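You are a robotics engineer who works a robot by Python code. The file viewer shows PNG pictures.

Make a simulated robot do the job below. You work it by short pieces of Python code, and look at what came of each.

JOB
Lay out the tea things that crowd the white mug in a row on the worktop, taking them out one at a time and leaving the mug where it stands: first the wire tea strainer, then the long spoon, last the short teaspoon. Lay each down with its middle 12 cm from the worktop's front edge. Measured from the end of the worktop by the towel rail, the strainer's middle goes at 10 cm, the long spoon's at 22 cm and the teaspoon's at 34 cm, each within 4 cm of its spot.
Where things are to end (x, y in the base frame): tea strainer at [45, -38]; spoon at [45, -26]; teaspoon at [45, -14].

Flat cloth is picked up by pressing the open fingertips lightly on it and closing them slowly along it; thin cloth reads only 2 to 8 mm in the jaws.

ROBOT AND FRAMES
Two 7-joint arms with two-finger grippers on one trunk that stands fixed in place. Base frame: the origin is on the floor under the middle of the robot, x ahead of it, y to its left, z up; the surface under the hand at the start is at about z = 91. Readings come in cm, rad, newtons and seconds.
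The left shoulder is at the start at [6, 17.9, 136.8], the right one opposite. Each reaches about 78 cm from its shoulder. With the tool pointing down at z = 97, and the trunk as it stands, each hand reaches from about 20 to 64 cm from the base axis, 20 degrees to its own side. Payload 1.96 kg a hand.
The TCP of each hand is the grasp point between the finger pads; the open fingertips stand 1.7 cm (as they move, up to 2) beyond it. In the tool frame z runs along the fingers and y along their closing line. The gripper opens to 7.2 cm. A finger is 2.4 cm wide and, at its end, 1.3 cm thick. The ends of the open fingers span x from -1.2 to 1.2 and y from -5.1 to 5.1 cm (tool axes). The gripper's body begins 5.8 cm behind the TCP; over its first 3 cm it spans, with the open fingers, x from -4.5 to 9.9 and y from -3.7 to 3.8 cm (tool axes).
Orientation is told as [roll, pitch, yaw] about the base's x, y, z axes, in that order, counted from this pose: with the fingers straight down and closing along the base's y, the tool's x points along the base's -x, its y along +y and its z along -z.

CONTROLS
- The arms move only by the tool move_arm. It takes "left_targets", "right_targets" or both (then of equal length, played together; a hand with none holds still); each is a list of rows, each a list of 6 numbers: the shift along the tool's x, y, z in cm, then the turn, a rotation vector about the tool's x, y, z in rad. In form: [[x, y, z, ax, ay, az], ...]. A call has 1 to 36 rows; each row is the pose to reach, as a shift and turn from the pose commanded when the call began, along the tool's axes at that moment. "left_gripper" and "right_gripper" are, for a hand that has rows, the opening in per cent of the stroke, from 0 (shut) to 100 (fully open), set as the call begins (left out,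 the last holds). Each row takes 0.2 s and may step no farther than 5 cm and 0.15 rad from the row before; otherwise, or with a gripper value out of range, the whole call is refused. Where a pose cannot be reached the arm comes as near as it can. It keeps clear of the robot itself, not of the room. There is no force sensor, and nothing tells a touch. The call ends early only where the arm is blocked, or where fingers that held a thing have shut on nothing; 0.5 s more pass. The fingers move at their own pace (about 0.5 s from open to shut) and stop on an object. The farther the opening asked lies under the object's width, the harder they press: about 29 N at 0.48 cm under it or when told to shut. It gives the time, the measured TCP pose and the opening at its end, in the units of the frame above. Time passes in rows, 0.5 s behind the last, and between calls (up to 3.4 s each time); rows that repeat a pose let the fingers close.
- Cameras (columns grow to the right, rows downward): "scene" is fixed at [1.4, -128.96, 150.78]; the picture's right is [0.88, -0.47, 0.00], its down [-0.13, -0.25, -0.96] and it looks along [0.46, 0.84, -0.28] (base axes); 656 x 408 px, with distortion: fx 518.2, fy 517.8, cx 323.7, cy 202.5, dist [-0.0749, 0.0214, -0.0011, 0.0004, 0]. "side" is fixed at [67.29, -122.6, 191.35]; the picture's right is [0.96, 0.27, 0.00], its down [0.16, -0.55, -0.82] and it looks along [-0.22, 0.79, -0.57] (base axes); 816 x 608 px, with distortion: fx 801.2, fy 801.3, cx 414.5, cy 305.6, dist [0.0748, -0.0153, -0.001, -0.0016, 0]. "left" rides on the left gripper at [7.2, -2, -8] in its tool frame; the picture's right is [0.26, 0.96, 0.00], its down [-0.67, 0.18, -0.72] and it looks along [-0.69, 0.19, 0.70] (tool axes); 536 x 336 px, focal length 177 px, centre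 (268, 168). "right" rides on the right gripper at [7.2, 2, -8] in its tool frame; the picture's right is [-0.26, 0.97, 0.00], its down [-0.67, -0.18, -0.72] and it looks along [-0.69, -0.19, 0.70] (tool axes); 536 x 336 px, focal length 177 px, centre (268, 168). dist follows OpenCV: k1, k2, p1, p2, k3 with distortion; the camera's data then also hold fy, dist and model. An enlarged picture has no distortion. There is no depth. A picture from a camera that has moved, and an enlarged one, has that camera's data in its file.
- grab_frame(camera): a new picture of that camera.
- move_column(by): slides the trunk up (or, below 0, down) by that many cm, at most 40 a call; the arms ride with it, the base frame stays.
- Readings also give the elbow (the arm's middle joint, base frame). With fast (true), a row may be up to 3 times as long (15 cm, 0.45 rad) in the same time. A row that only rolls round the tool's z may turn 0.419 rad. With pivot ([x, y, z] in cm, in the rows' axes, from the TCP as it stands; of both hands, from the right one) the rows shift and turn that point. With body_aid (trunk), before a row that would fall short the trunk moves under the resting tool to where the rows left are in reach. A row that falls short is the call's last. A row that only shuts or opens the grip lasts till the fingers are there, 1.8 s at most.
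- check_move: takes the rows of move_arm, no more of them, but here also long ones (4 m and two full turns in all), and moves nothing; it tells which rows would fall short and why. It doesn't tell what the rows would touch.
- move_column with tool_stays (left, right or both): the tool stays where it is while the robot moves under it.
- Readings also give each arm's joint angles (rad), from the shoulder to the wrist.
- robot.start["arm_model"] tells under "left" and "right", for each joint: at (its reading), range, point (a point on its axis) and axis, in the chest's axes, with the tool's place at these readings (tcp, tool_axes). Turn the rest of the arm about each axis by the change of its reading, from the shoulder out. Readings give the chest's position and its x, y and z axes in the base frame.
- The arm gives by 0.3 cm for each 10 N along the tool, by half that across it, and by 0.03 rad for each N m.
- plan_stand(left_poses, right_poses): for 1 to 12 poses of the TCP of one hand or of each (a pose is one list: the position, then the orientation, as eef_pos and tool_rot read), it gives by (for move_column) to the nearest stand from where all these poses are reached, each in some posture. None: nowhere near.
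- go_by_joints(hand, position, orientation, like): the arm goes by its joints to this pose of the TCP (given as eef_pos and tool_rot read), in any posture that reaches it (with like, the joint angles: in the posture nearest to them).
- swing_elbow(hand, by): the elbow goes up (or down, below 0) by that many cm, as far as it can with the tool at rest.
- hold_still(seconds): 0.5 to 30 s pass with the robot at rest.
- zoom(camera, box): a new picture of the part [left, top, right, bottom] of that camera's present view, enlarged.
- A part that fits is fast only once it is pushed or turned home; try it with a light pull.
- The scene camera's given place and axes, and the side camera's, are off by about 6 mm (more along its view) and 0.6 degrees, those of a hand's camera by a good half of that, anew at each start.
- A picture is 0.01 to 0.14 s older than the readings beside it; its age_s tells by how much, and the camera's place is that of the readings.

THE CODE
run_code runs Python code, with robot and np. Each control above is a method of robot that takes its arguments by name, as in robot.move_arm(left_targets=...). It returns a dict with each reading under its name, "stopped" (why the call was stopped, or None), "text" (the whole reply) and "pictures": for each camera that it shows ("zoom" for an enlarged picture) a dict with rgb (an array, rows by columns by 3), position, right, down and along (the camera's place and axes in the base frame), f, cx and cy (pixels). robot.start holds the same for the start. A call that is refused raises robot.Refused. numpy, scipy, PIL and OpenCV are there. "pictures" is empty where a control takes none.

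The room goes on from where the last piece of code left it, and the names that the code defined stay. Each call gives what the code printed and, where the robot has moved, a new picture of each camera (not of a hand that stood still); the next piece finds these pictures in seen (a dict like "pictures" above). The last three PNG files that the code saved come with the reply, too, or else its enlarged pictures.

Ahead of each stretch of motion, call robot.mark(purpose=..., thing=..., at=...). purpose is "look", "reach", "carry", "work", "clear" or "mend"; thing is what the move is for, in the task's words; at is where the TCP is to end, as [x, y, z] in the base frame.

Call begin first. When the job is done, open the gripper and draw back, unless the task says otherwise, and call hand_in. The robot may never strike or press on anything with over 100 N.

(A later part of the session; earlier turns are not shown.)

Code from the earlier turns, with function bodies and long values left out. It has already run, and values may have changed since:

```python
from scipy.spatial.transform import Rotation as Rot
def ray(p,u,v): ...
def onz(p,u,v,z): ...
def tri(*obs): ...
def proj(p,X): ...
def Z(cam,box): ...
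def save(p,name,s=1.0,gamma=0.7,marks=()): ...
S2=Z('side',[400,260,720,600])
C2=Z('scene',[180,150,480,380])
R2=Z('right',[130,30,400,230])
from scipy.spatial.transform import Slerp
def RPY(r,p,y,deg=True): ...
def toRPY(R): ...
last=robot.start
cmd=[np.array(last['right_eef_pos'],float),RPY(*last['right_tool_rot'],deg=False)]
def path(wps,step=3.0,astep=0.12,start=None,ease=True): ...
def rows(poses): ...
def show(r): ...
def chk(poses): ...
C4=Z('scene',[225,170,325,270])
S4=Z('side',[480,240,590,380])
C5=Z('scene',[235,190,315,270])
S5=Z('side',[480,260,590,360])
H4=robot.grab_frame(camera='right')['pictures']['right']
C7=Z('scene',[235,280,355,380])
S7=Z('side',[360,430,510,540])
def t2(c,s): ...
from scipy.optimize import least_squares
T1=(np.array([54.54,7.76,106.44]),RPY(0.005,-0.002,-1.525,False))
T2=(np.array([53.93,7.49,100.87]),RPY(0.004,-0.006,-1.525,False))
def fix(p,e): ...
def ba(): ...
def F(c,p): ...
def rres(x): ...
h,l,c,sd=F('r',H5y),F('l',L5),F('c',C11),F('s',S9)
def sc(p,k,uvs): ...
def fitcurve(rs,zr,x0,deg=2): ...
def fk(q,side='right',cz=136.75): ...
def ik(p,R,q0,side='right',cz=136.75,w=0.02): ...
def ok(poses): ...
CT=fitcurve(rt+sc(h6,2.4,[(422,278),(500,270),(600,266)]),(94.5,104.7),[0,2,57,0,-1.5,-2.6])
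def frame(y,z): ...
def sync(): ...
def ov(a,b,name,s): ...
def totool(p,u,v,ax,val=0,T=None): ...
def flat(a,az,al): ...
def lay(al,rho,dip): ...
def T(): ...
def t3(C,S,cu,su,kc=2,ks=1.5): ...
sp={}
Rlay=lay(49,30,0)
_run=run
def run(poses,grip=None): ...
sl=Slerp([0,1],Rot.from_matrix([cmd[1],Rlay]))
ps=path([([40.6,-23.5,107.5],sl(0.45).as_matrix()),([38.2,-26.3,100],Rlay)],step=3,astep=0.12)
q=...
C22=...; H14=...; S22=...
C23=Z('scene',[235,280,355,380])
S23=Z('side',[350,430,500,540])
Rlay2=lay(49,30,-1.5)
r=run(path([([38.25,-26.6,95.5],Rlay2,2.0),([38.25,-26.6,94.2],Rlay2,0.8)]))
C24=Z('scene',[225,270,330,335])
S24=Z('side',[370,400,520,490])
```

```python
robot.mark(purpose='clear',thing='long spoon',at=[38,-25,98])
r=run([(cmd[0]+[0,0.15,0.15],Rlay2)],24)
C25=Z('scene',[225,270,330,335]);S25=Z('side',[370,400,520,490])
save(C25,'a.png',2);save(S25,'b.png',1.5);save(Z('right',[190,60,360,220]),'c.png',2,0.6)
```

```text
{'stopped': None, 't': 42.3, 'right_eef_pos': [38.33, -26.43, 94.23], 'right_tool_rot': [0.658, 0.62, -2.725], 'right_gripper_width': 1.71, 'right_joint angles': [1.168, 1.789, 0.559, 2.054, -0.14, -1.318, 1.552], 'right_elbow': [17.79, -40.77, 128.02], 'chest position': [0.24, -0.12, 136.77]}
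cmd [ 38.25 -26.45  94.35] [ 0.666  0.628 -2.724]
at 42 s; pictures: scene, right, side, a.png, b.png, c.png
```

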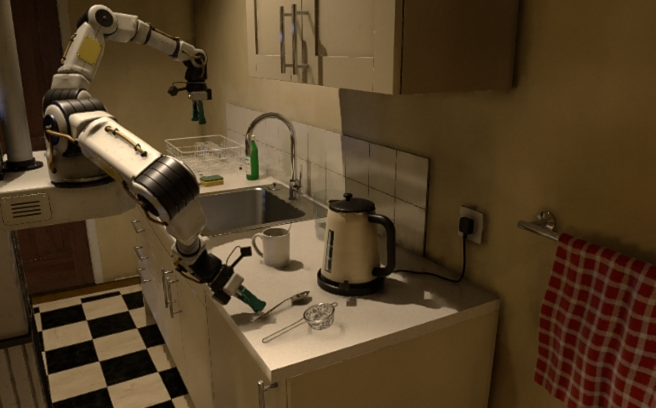

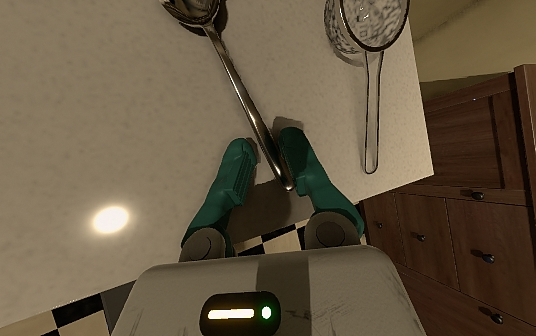

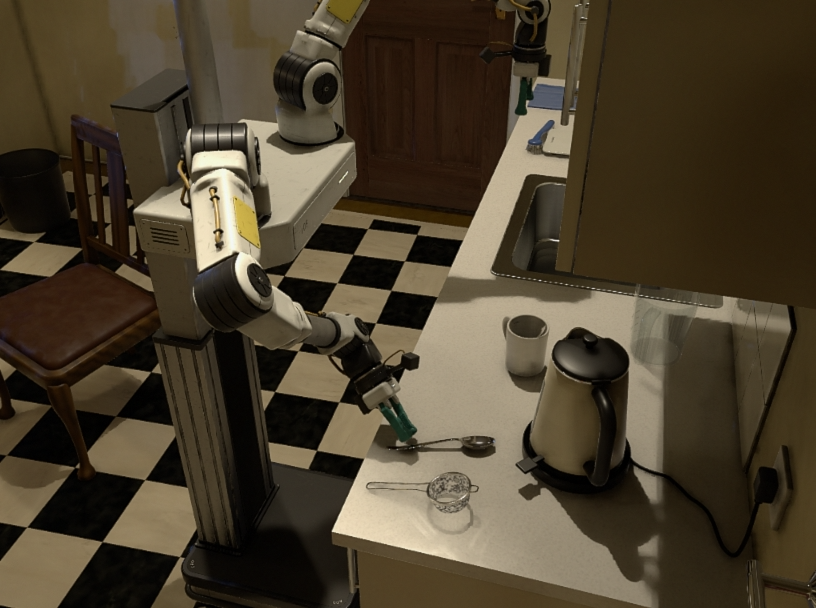

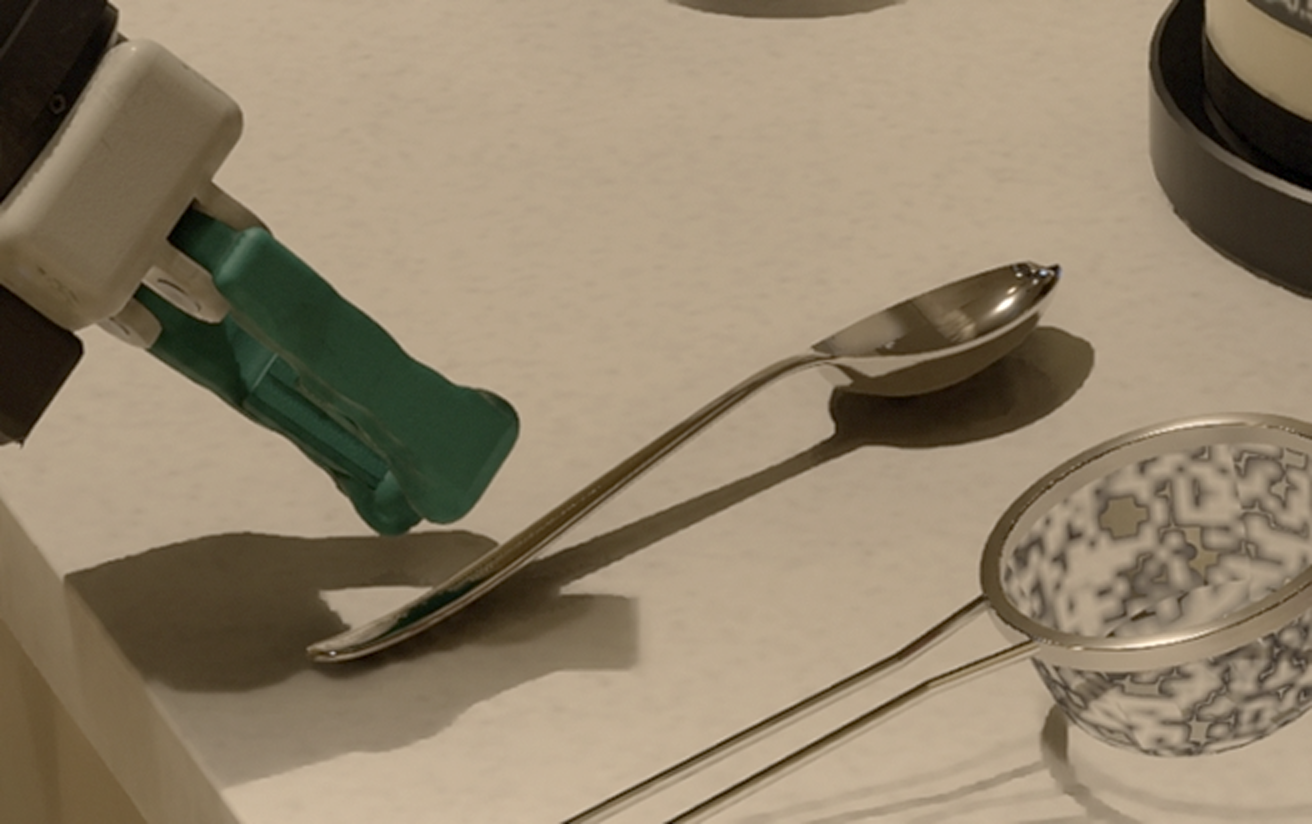

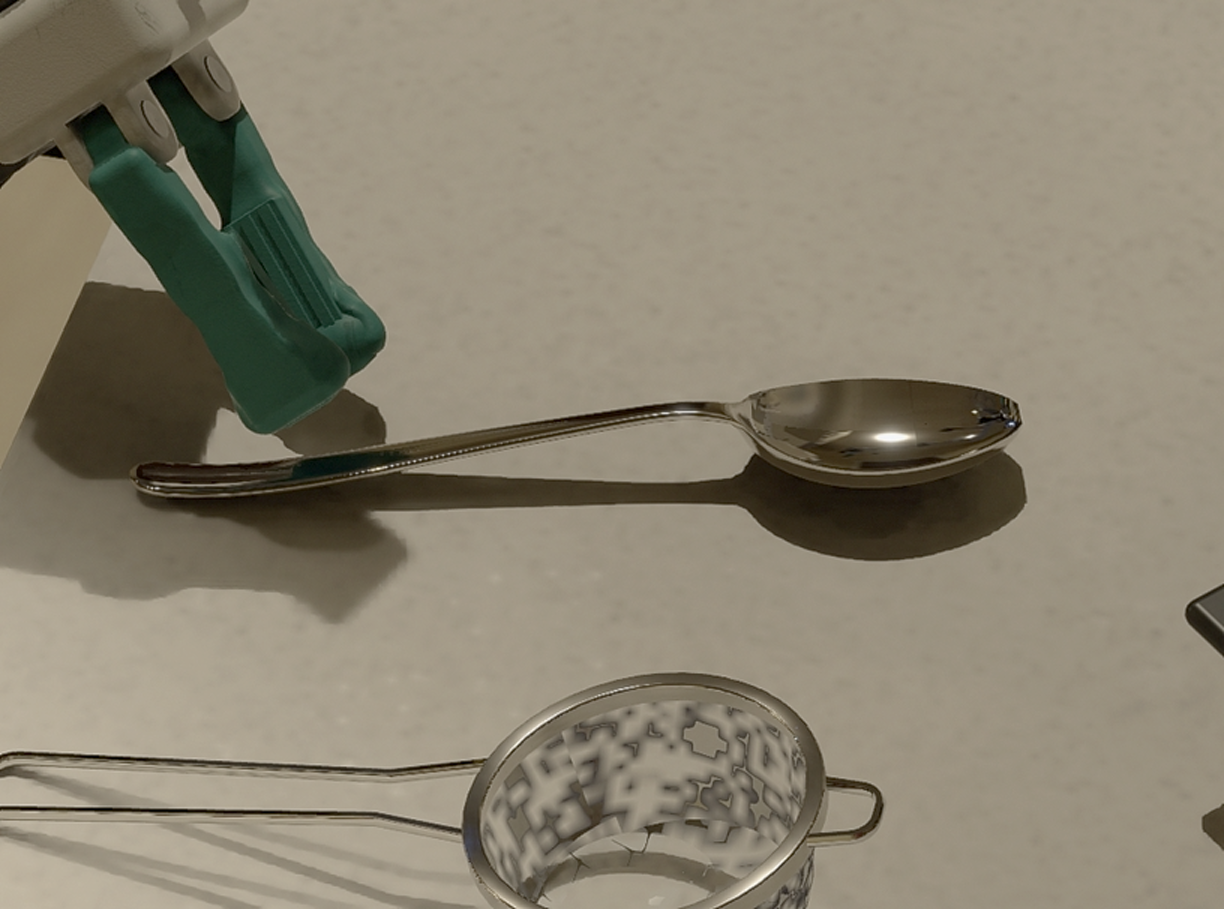

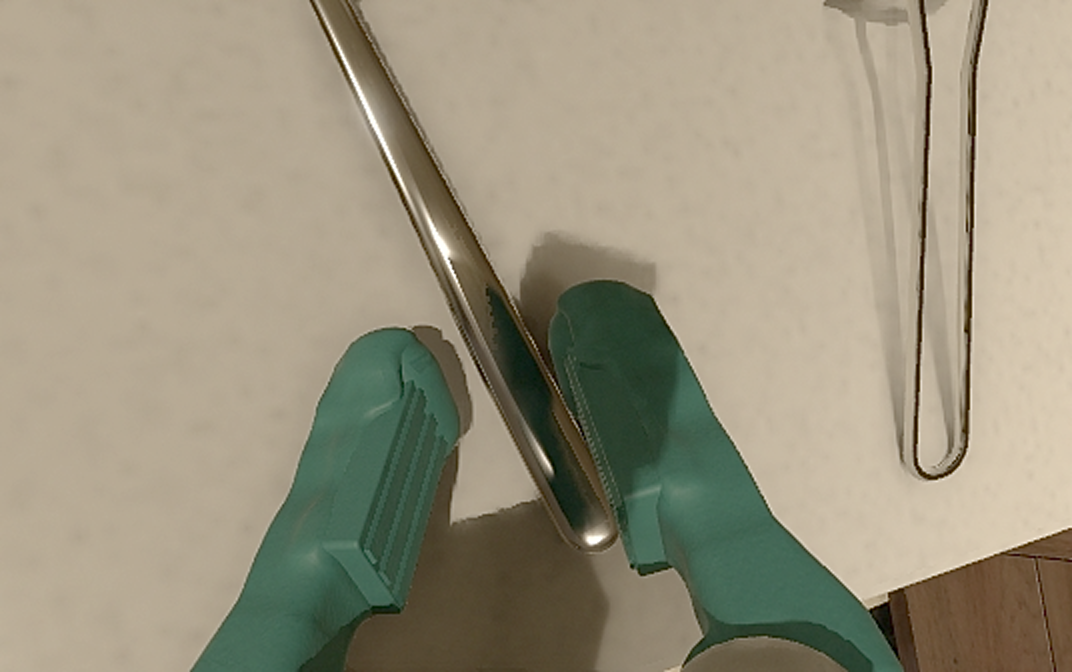

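```python
e_,t_=t3(C25,S25,(308,654),(132,477))[0],t3(C25,S25,(1050,267),(1020,412))[0];print('long spoon',e_,t_,(e_+t_)/2)
K1=Z('scene',[300,185,400,300]);K2=Z('side',[510,315,650,500])
print('knob',tri((F('c',C2),359,80),(F('s',S2),463,141)),'spout',tri((F('c',C2),332,89),(F('s',S2),440,122)))
j=np.argmin(abs(CT[:,2]-103.05));at=CT[j-40]-CT[j+40]
Rt=flat(at,149,52);Gt=CT[j]-0.66*Rt[:,2];print(CT[j],Gt,Rt.round(2))
hp=np.array([[x,y,z] for x in(-1.2,1.2) for y in(-2.7,2.7) for z in (1.7,-3)]+[[x,y,z] for x in(-2.2,2.2) for y in(-3.8,3.8) for z in(-5.8,-9)]+[[-4.5,y,z] for y in(-1.8,1.8) for z in(-5.8,-10)]+[[x,y,z] for x in(6,9.9) for y in(0,3.8) for z in(-6.5,-10.5)]+[[4.2*np.cos(t),4.2*np.sin(t),z] for t in np.arange(8)*np.pi/4 for z in(-13,-18,-22)])
def clr(p,R):
    X=p+hp@R.T
    k=np.maximum(np.hypot(X[:,0]-66.9,X[:,1]+20.2)-np.interp(X[:,2],[91,94,95,113],[9.4,9.4,8,6]),X[:,2]-117)
    m=np.maximum(np.hypot(X[:,0]-54.96,X[:,1]-.07)-4.05,X[:,2]-101.25)
    return np.round([k.min(),np.linalg.norm(X-[63.5,-12.5,113],axis=1).min(),m.min(),X[:,2].min()-91.5],1)
sl=Slerp([0,1],Rot.from_matrix([cmd[1],Rt]))
wp=[([38.6,-25.3,98.5],Rlay2,2.5),([48,-16.5,106],sl(0.62).as_matrix()),(Gt-4.0*Rt[:,2],Rt)]
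ps=path(wp,step=3,astep=0.135)
q=last['right_joint angles']
for p,R in ps[::2]+[ps[-1],(Gt,Rt),(Gt+[-1,-1,11],Rt)]:
    q,e=ik(p,R,q);print(p.round(1),q.round(2),clr(p,R))
ok(ps+[(Gt,Rt),(Gt+[-1,-1,11],Rt)])
```

```text
long spoon [ 35.72 -28.91  91.88] [ 53.62 -23.32  93.04] [ 44.67  -26.115  92.46 ]
knob (array([ 66.61, -20.11, 115.33]), [0.06, 0.06]) spout (array([ 64.47, -15.63, 113.38]), [0.26, 0.26])
[ 57.99724359  -3.26901972 103.03834586] [ 57.76570047  -3.83924205 103.27674528] [[-0.49 -0.8   0.35]
 [-0.16  0.48  0.86]
 [-0.86  0.37 -0.36]]
[ 38.3 -26.1  95.7] [ 1.17  1.76  0.58  2.1  -0.12 -1.34  1.54] [17.4 24.7 20.6  1.1]
[ 38.8 -24.8  99.2] [ 1.15  1.7   0.61  2.2  -0.13 -1.42  1.48] [18.5 23.6 19.   4.5]
[ 39.6 -23.6 101.1] [ 1.06  1.66  0.54  2.21 -0.28 -1.5   1.41] [18.  24.  17.6  6.2]
[ 40.7 -22.5 102.6] [ 0.96  1.62  0.48  2.19 -0.41 -1.55  1.33] [17.  24.5 16.9  7.7]
[ 42.  -21.4 103.8] [ 0.87  1.57  0.41  2.16 -0.54 -1.57  1.25] [15.8 22.2 16.8  9.1]
[ 43.5 -20.3 104.8] [ 0.78  1.52  0.35  2.1  -0.66 -1.57  1.17] [14.7 20.1 16.8 10. ]
[ 45.1 -19.1 105.5] [ 0.69  1.48  0.29  2.03 -0.78 -1.55  1.1 ] [13.  18.2 15.4 10.6]
[ 46.7 -17.7 105.9] [ 0.6   1.44  0.22  1.95 -0.89 -1.51  1.03] [11.1 16.4 13.1 10.4]
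[ 48.3 -16.2 106. ] [ 0.51  1.42  0.17  1.85 -1.   -1.47  0.98] [ 9.4 14.6 10.9 10.3]
[ 50.  -14.5 106. ] [ 0.42  1.39  0.11  1.75 -1.1  -1.41  0.93] [ 7.9 13.2  8.6  9.3]
[ 51.8 -12.4 105.8] [ 0.32  1.37  0.06  1.63 -1.2  -1.34  0.89] [ 7.  12.1  6.2  8.2]
[ 53.8 -10.2 105.5] [ 0.21  1.37  0.    1.5  -1.3  -1.26  0.88] [ 6.  10.5  4.4  7.5]
[ 55.8  -7.9 104.9] [ 0.1   1.39 -0.06  1.34 -1.41 -1.19  0.9 ] [4.2 7.  3.2 7.1]
[ 56.4  -7.3 104.7] [ 0.08  1.4  -0.07  1.29 -1.45 -1.18  0.9 ] [3.8 6.3 2.8 7.1]
[ 57.8  -3.8 103.3] [ 0.02  1.48 -0.04  1.17 -1.42 -1.11  0.95] [4.1 6.3 1.4 5.7]
[ 56.8  -4.8 114.3] [ 0.02  1.09 -0.07  1.53 -1.45 -1.14  0.98] [ 5.   6.2  9.2 16.7]
every row is in reach
at 42 s; pictures: scene, side, 145_zoom.png, 146_zoom.png
```

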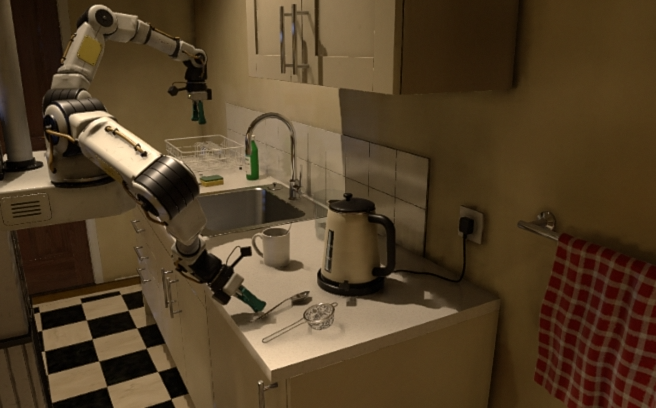

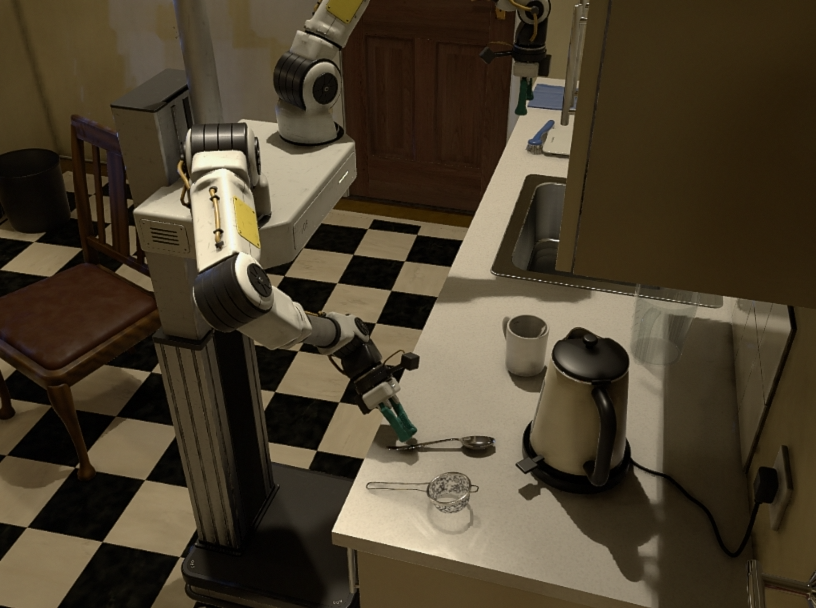

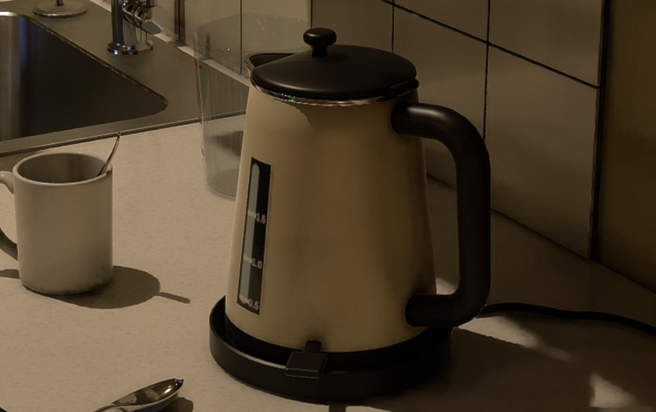

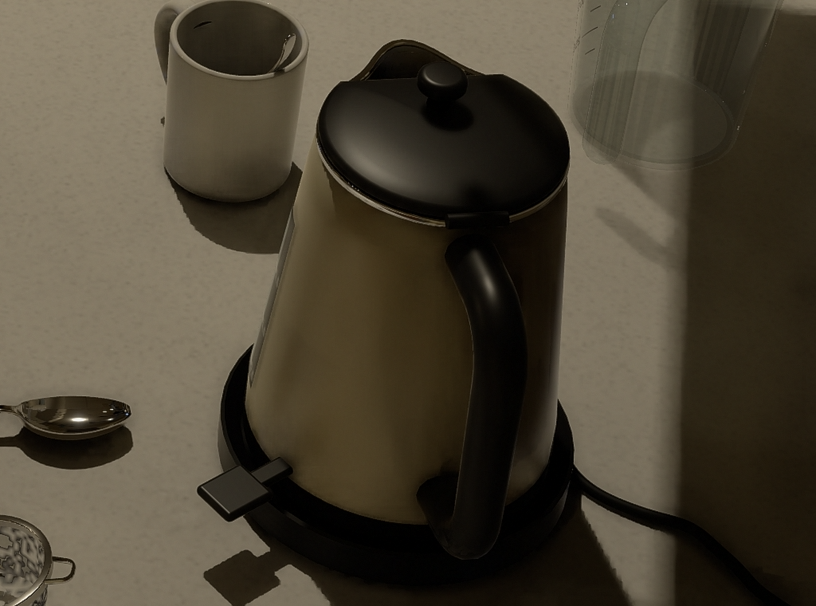

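```python
Rt=flat(at,147,52);Gt=CT[j]-0.66*Rt[:,2]
sl=Slerp([0,1],Rot.from_matrix([cmd[1],Rt]))
wp=[([38.6,-25.3,98.5],Rlay2,2.5),([48,-16.5,106],sl(0.62).as_matrix()),(Gt-3.5*Rt[:,2],Rt)]
ps=path(wp,step=3,astep=0.145)
robot.mark(purpose='reach',thing='short teaspoon',at=[float(x) for x in Gt.round(1)])
if ok(ps):
    r=run(ps,32)
    H15z=Z('right',[205,55,345,195])
    C26=Z('scene',[255,200,325,255]);S26=Z('side',[485,295,575,365])
    mk=list(CT[200::39])+[np.array(last['right_eef_pos'])+4.16*Rt[:,2]]
    save(C26,'a.png',2);save(S26,'b.png',1.5);save(F('r',H15z),'c.png',2.4,0.5,marks=mk)
```

```text
every row is in reach
{'stopped': None, 't': 47.6, 'right_eef_pos': [56.3, -6.49, 104.5], 'right_tool_rot': [0.796, -1.01, 0.286], 'right_gripper_width': 2.28, 'right_joint angles': [0.066, 1.381, -0.061, 1.328, -1.417, -1.145, 0.892], 'right_elbow': [32.96, -19.92, 138.87], 'chest position': [0.43, 0.03, 136.79]}
cmd [ 56.45  -6.81 104.58] [ 0.796 -1.012  0.281]
at 48 s; pictures: scene, right, side, a.png, b.png, c.png
```

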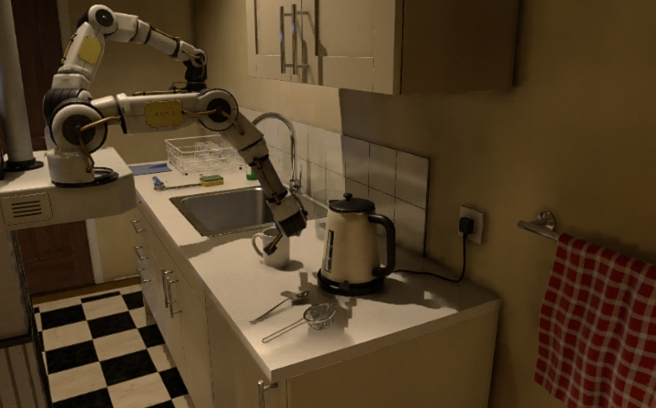

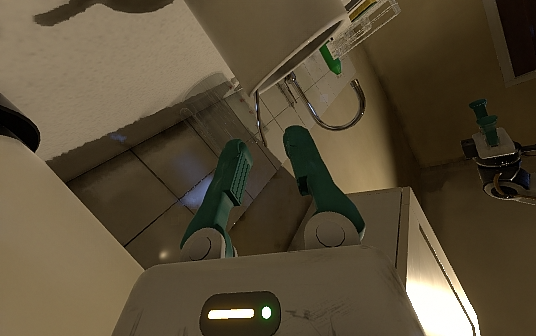

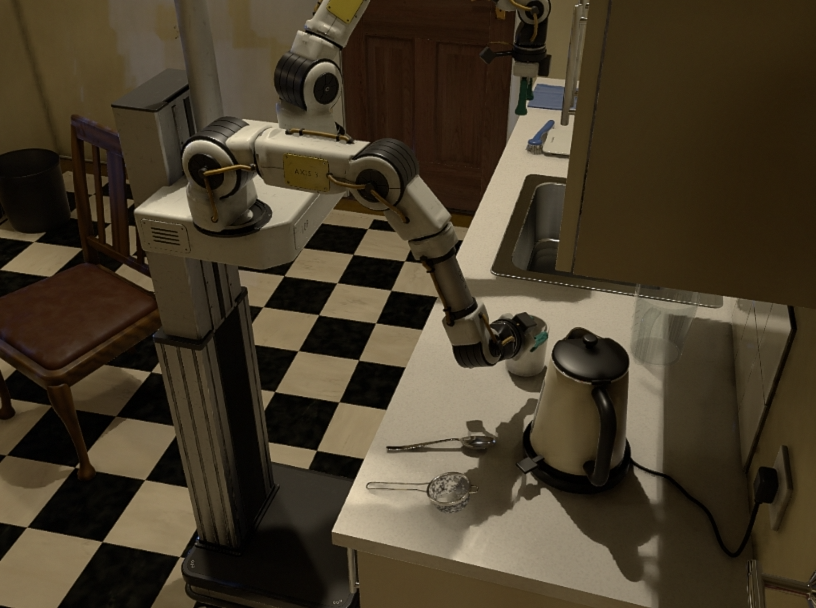

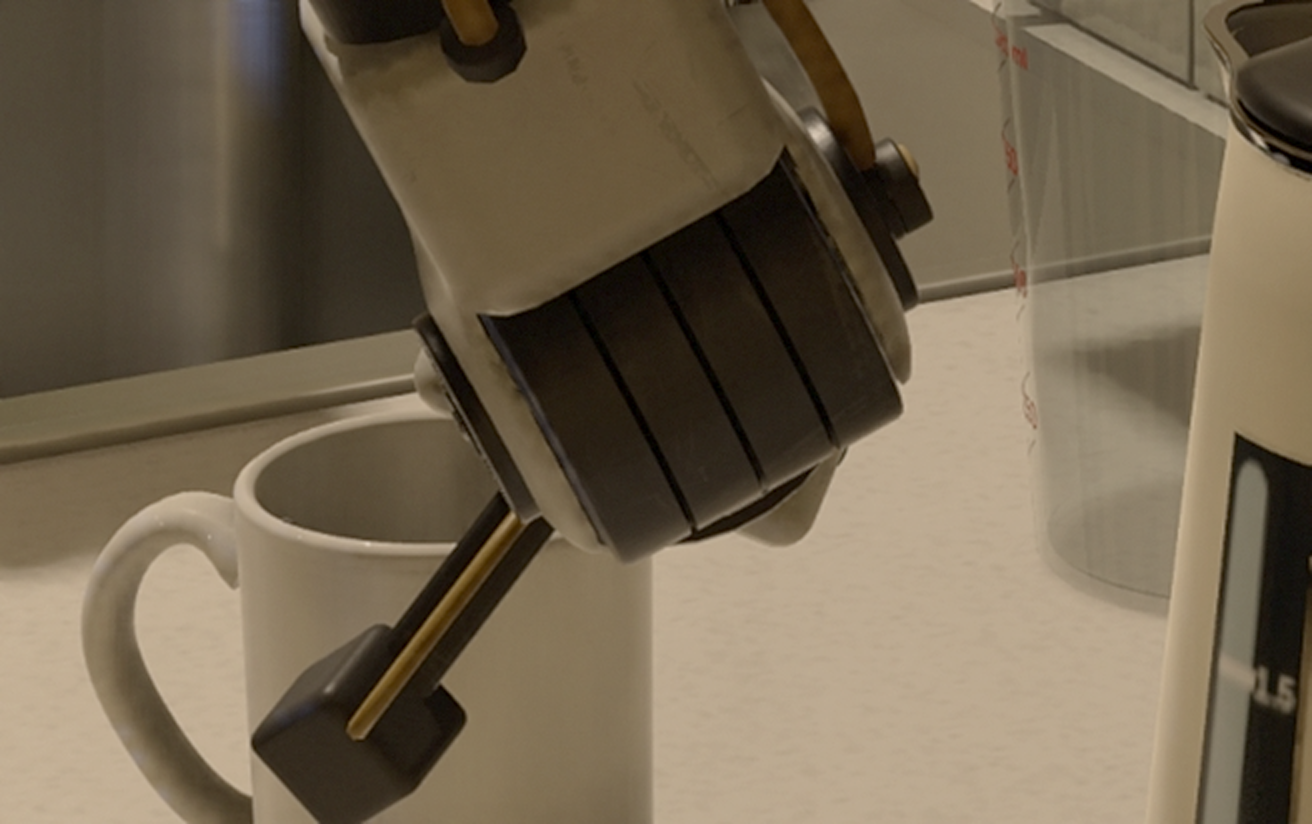

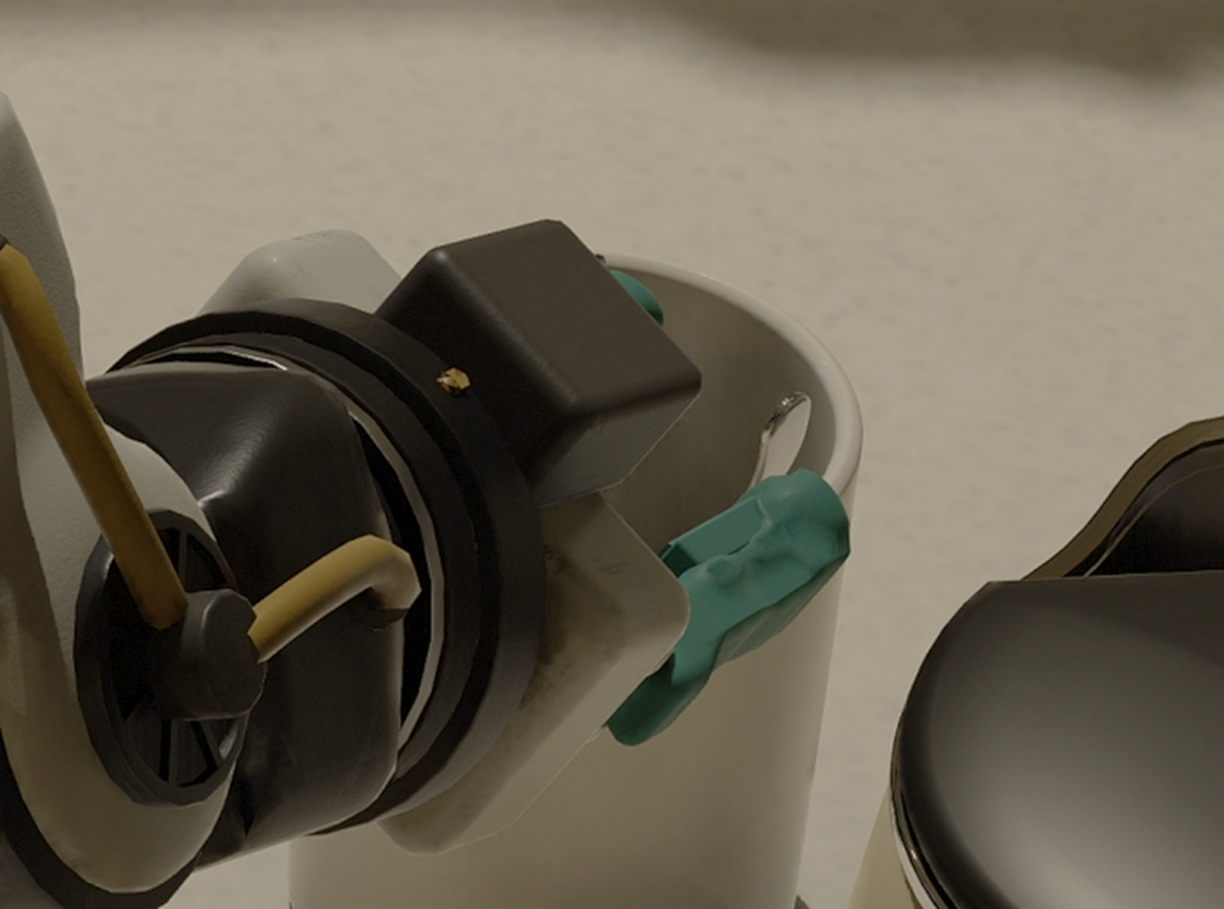

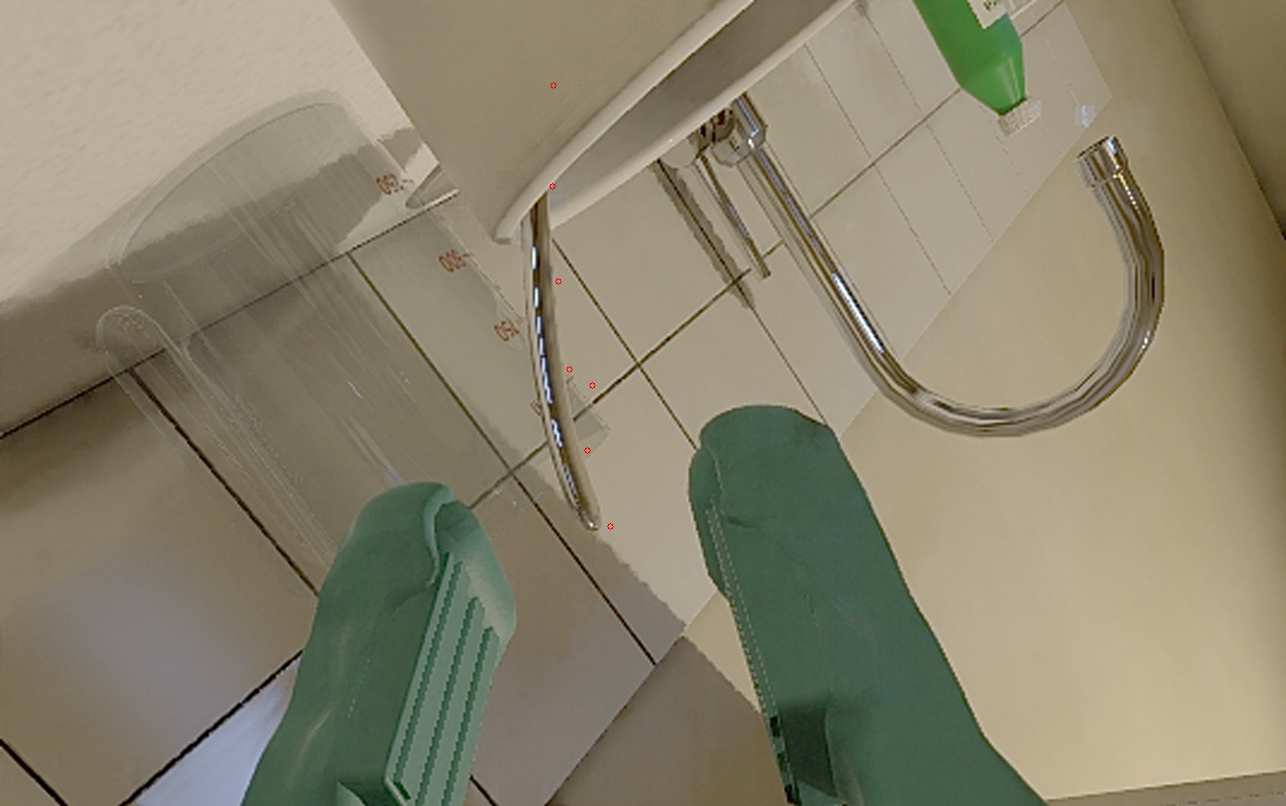

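```python
g=t3(C5,S5,(427,44),(463,77),1.5,1.2);pv=t3(C5,S5,(340,153),(361,160),1.5,1.2)
gt=T2[1].T@(g[0]-pv[0])+[-.97,-2.45,-5.4];print(g,pv,gt)
g=t3(C4,S4,(591,52),(621,29));pv=t3(C4,S4,(492,170),(533,110))
gt2=T1[1].T@(g[0]-pv[0])+[-.97,-2.45,-5.4];print(gt2);gt=(gt+gt2)/2
H15m=Z('right',[180,0,380,125]);save(H15m,'a.png',2.4,0.5)
p0,R_=T();hh=F('r',H15z);ss=F('s',S26)
tipw=tri((c,446.5,186.5),(sd,890/1.5,410/1.5))[0];print(tipw)
def res(d):
    o,dd=ray(hh,592/2.4,528/2.4);o2,d2=ray(ss,454/1.5,381/1.5)
    return np.r_[np.cross(tipw-o-d,dd),np.cross(p0+d+R_@gt-o2,d2)]
s=least_squares(res,np.zeros(3));print('offset',s.x.round(2),s.fun.round(2));dl=s.x
print('tip in tool',(R_.T@(tipw-p0-dl)).round(2))
for k in range(240,400,30): print((R_.T@(CT[k]+tipw-CT[-1]-p0-dl)).round(2))
```

```text
(array([ 54.18,   3.86, 110.95]), [0.05, 0.05]) (array([ 51.49,   6.15, 106.5 ]), [0.04, 0.04]) [-3.40740452  0.1500638  -9.82509067]
[-3.8767017   0.07296287 -9.99163844]
[ 58.19  -4.09 104.78]
offset [0.16 0.15 0.28] [-0.04  0.06 -0.08 -0.09 -0.04 -0.04]
tip in tool [-1.22 -0.22  2.56]
[ 2.39 -0.09  5.39]
[ 1.67 -0.24  4.83]
[ 0.97 -0.32  4.28]
[ 0.28 -0.36  3.74]
[-0.38 -0.34  3.22]
[-1.03 -0.26  2.71]
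at 48 s; pictures: a.png
```

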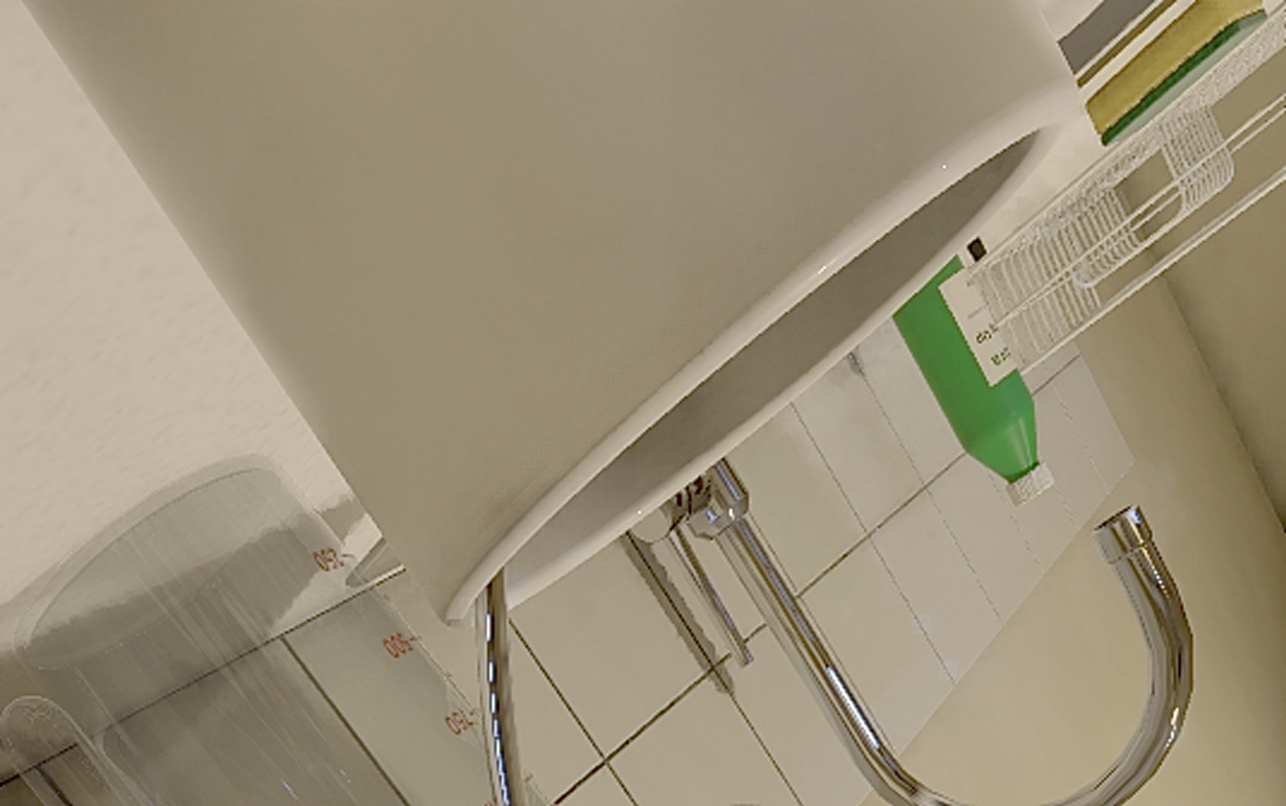

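```python
def sil(rs,r0=None):
    def res(x):
        out=[]
        for o,d in rs:
            n=np.array([-d[1],d[0]]);n/=np.linalg.norm(n);out.append(abs((x[:2]-o[:2])@n)-(r0 or x[2]))
        return out
    s=least_squares(res,[55,0,4][:2 if r0 else 3]);return s.x,s.fun.round(2)
m1=sil(sc(sd,1.5,[(146,415),(1001,475)])+sc(c,2,[(150,645),(847,625)]));print(m1)
m2=sil(sc(F('r',H15m),2.4,[(25,0),(230,300),(440,610),(1045,15),(1080,105)]),m1[0][2]);print(m2,m1[0][:2]-m2[0])
d2=np.r_[m1[0][:2]-m2[0],dl[2]];print('tip in tool',(R_.T@(tipw-p0-d2)).round(2))
```

```text
(array([55.00218453, -0.2869193 ,  3.94996267]), array([ 0.,  0., -0., -0.]))
(array([54.87600695, -0.17439635]), array([-0.04, -0.01,  0.04,  0.02, -0.02])) [ 0.12617758 -0.11252296]
tip in tool [-1.27 -0.12  2.79]
at 48 s; pictures: none, as the robot has not moved
```

```python
p_before=T()[0]
r=run(path([(cmd[0]+Rt@np.array([0.15,-0.32,3.12]),Rt)],step=1.4))
print(Rt.T@(T()[0]-p_before))
H16z=Z('right',[205,55,345,195]);S27=Z('side',[505,300,575,355]);L9=Z('left',[0,15,100,90])
pin=T()[0]+0.66*Rt[:,2]
save(L9,'a.png',1.5);save(F('s',S27),'b.png',1.5,marks=[pin+(dl+d2)/2]);save(F('r',H16z),'c.png',2.4,0.5,marks=[pin])
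```

```text
{'stopped': None, 't': 48.8, 'right_eef_pos': [57.69, -4.16, 103.1], 'right_tool_rot': [0.8, -1.01, 0.283], 'right_gripper_width': 2.28, 'right_joint angles': [0.026, 1.457, -0.04, 1.21, -1.401, -1.101, 0.934], 'right_elbow': [33.11, -18.64, 136.29], 'chest position': [0.45, 0.04, 136.79]}
cmd [ 57.78  -4.34 103.18] [ 0.796 -1.012  0.281]
[ 0.13567195 -0.43475233  3.01887123]
at 49 s; pictures: scene, right, side, a.png, b.png, c.png
```

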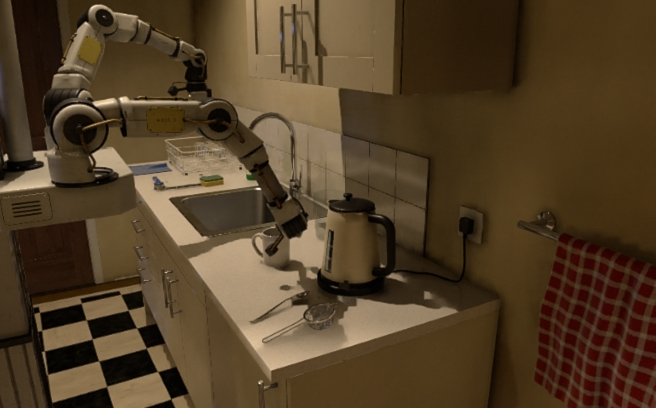

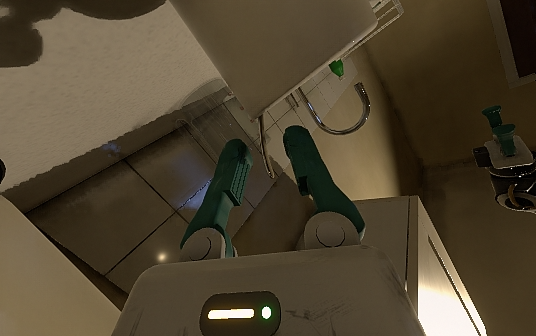

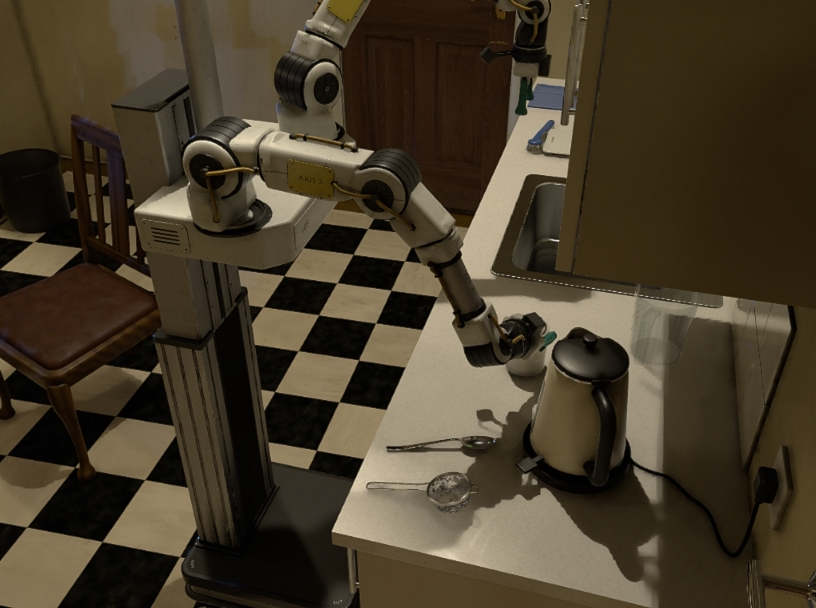

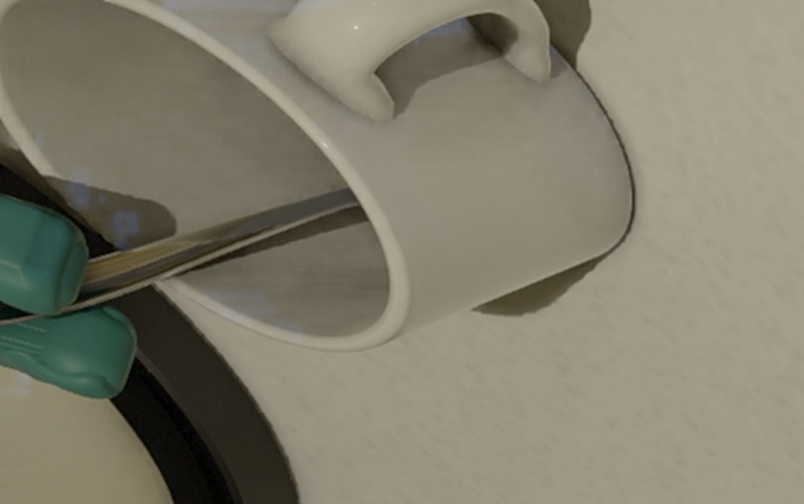

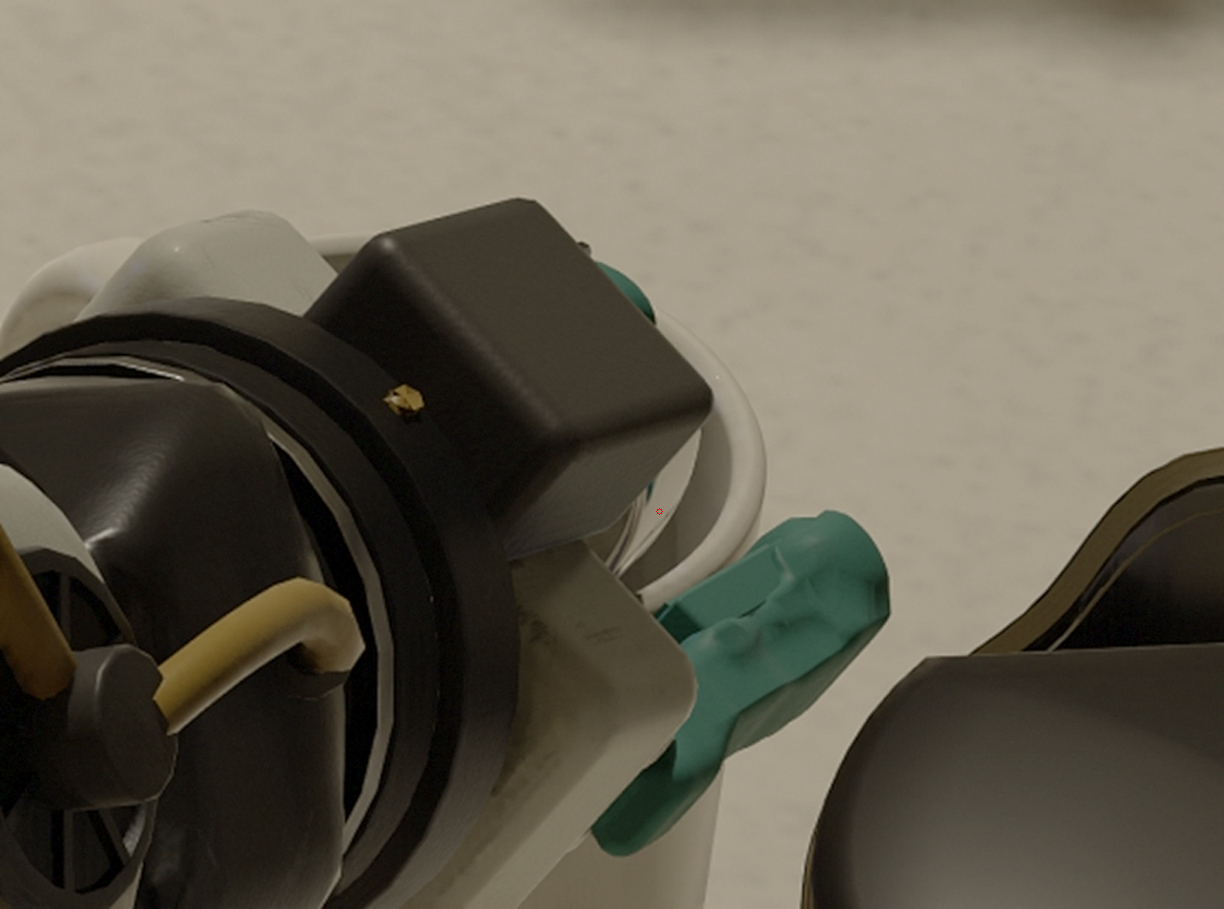

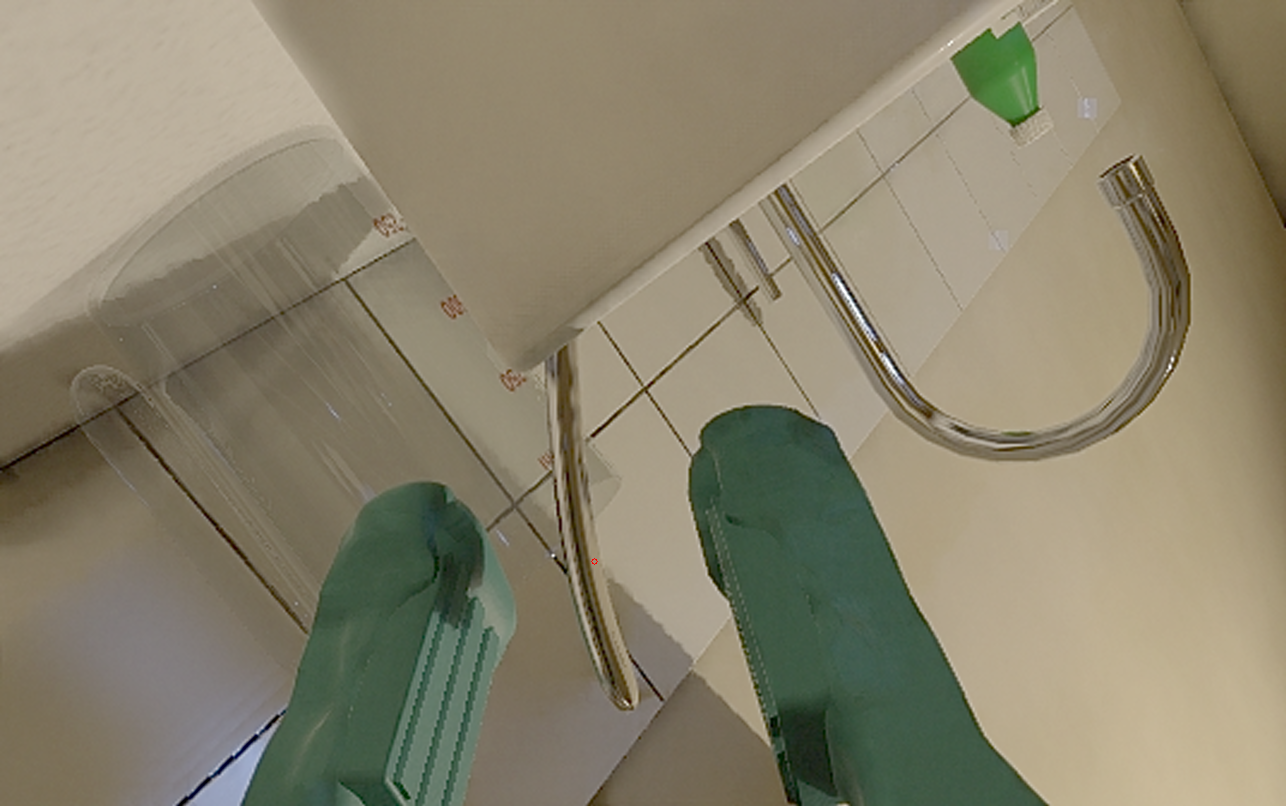

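```python
l9=F('l',L9)
m_=totool(l9,95/1.5,315/1.5,1,0);print(m_)
for u,v in [(89,262),(80,303),(130,250),(130,291),(0,323)]: print(totool(l9,u/1.5,v/1.5,1,0)-m_+[0,0,1.5])
X=tri((hh,592/2.4,528/2.4),(F('r',H16z),626/2.4,708/2.4));print(X,Rt.T@(X[0]-T()[0]))
save(Z('left',[0,38,40,82]),'a.png',2,0.6)
```

```text
[-0.23  0.    1.58]
[1.4  0.   1.16]
[0.2  0.   1.24]
[2.13 0.   1.67]
[0.98 0.   1.87]
[-1.01  0.    0.28]
(array([ 58.26,  -4.19, 104.43]), [0.05, 0.05]) [-1.41355038  0.04625861 -0.30730354]
at 49 s; pictures: a.png
```

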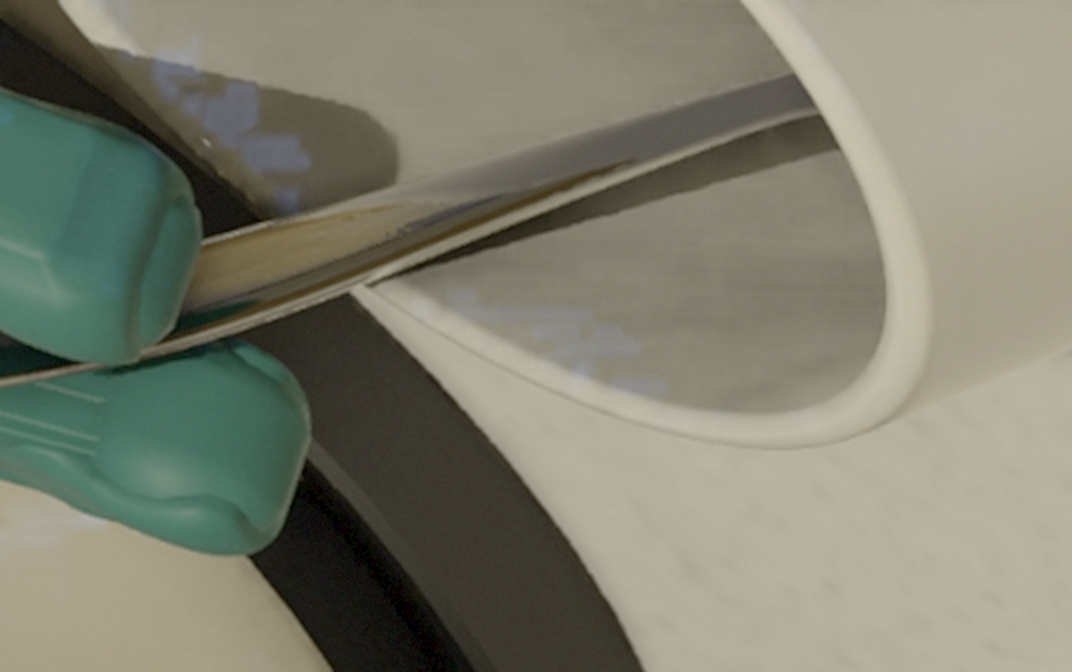

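```python
r=run([tuple(cmd)],0)
H17z=Z('right',[205,55,345,195]);L10=Z('left',[0,15,100,90])
save(L10,'a.png',2);save(H17z,'c.png',2,0.5)
```

```text
{'stopped': None, 't': 49.8, 'right_eef_pos': [57.7, -4.21, 103.08], 'right_tool_rot': [0.799, -1.009, 0.286], 'right_gripper_width': 0.25, 'right_joint angles': [0.026, 1.457, -0.042, 1.21, -1.401, -1.101, 0.935], 'right_elbow': [33.11, -18.64, 136.29], 'chest position': [0.45, 0.03, 136.79]}
cmd [ 57.78  -4.34 103.18] [ 0.796 -1.012  0.281]
at 50 s; pictures: scene, right, side, a.png, c.png
```

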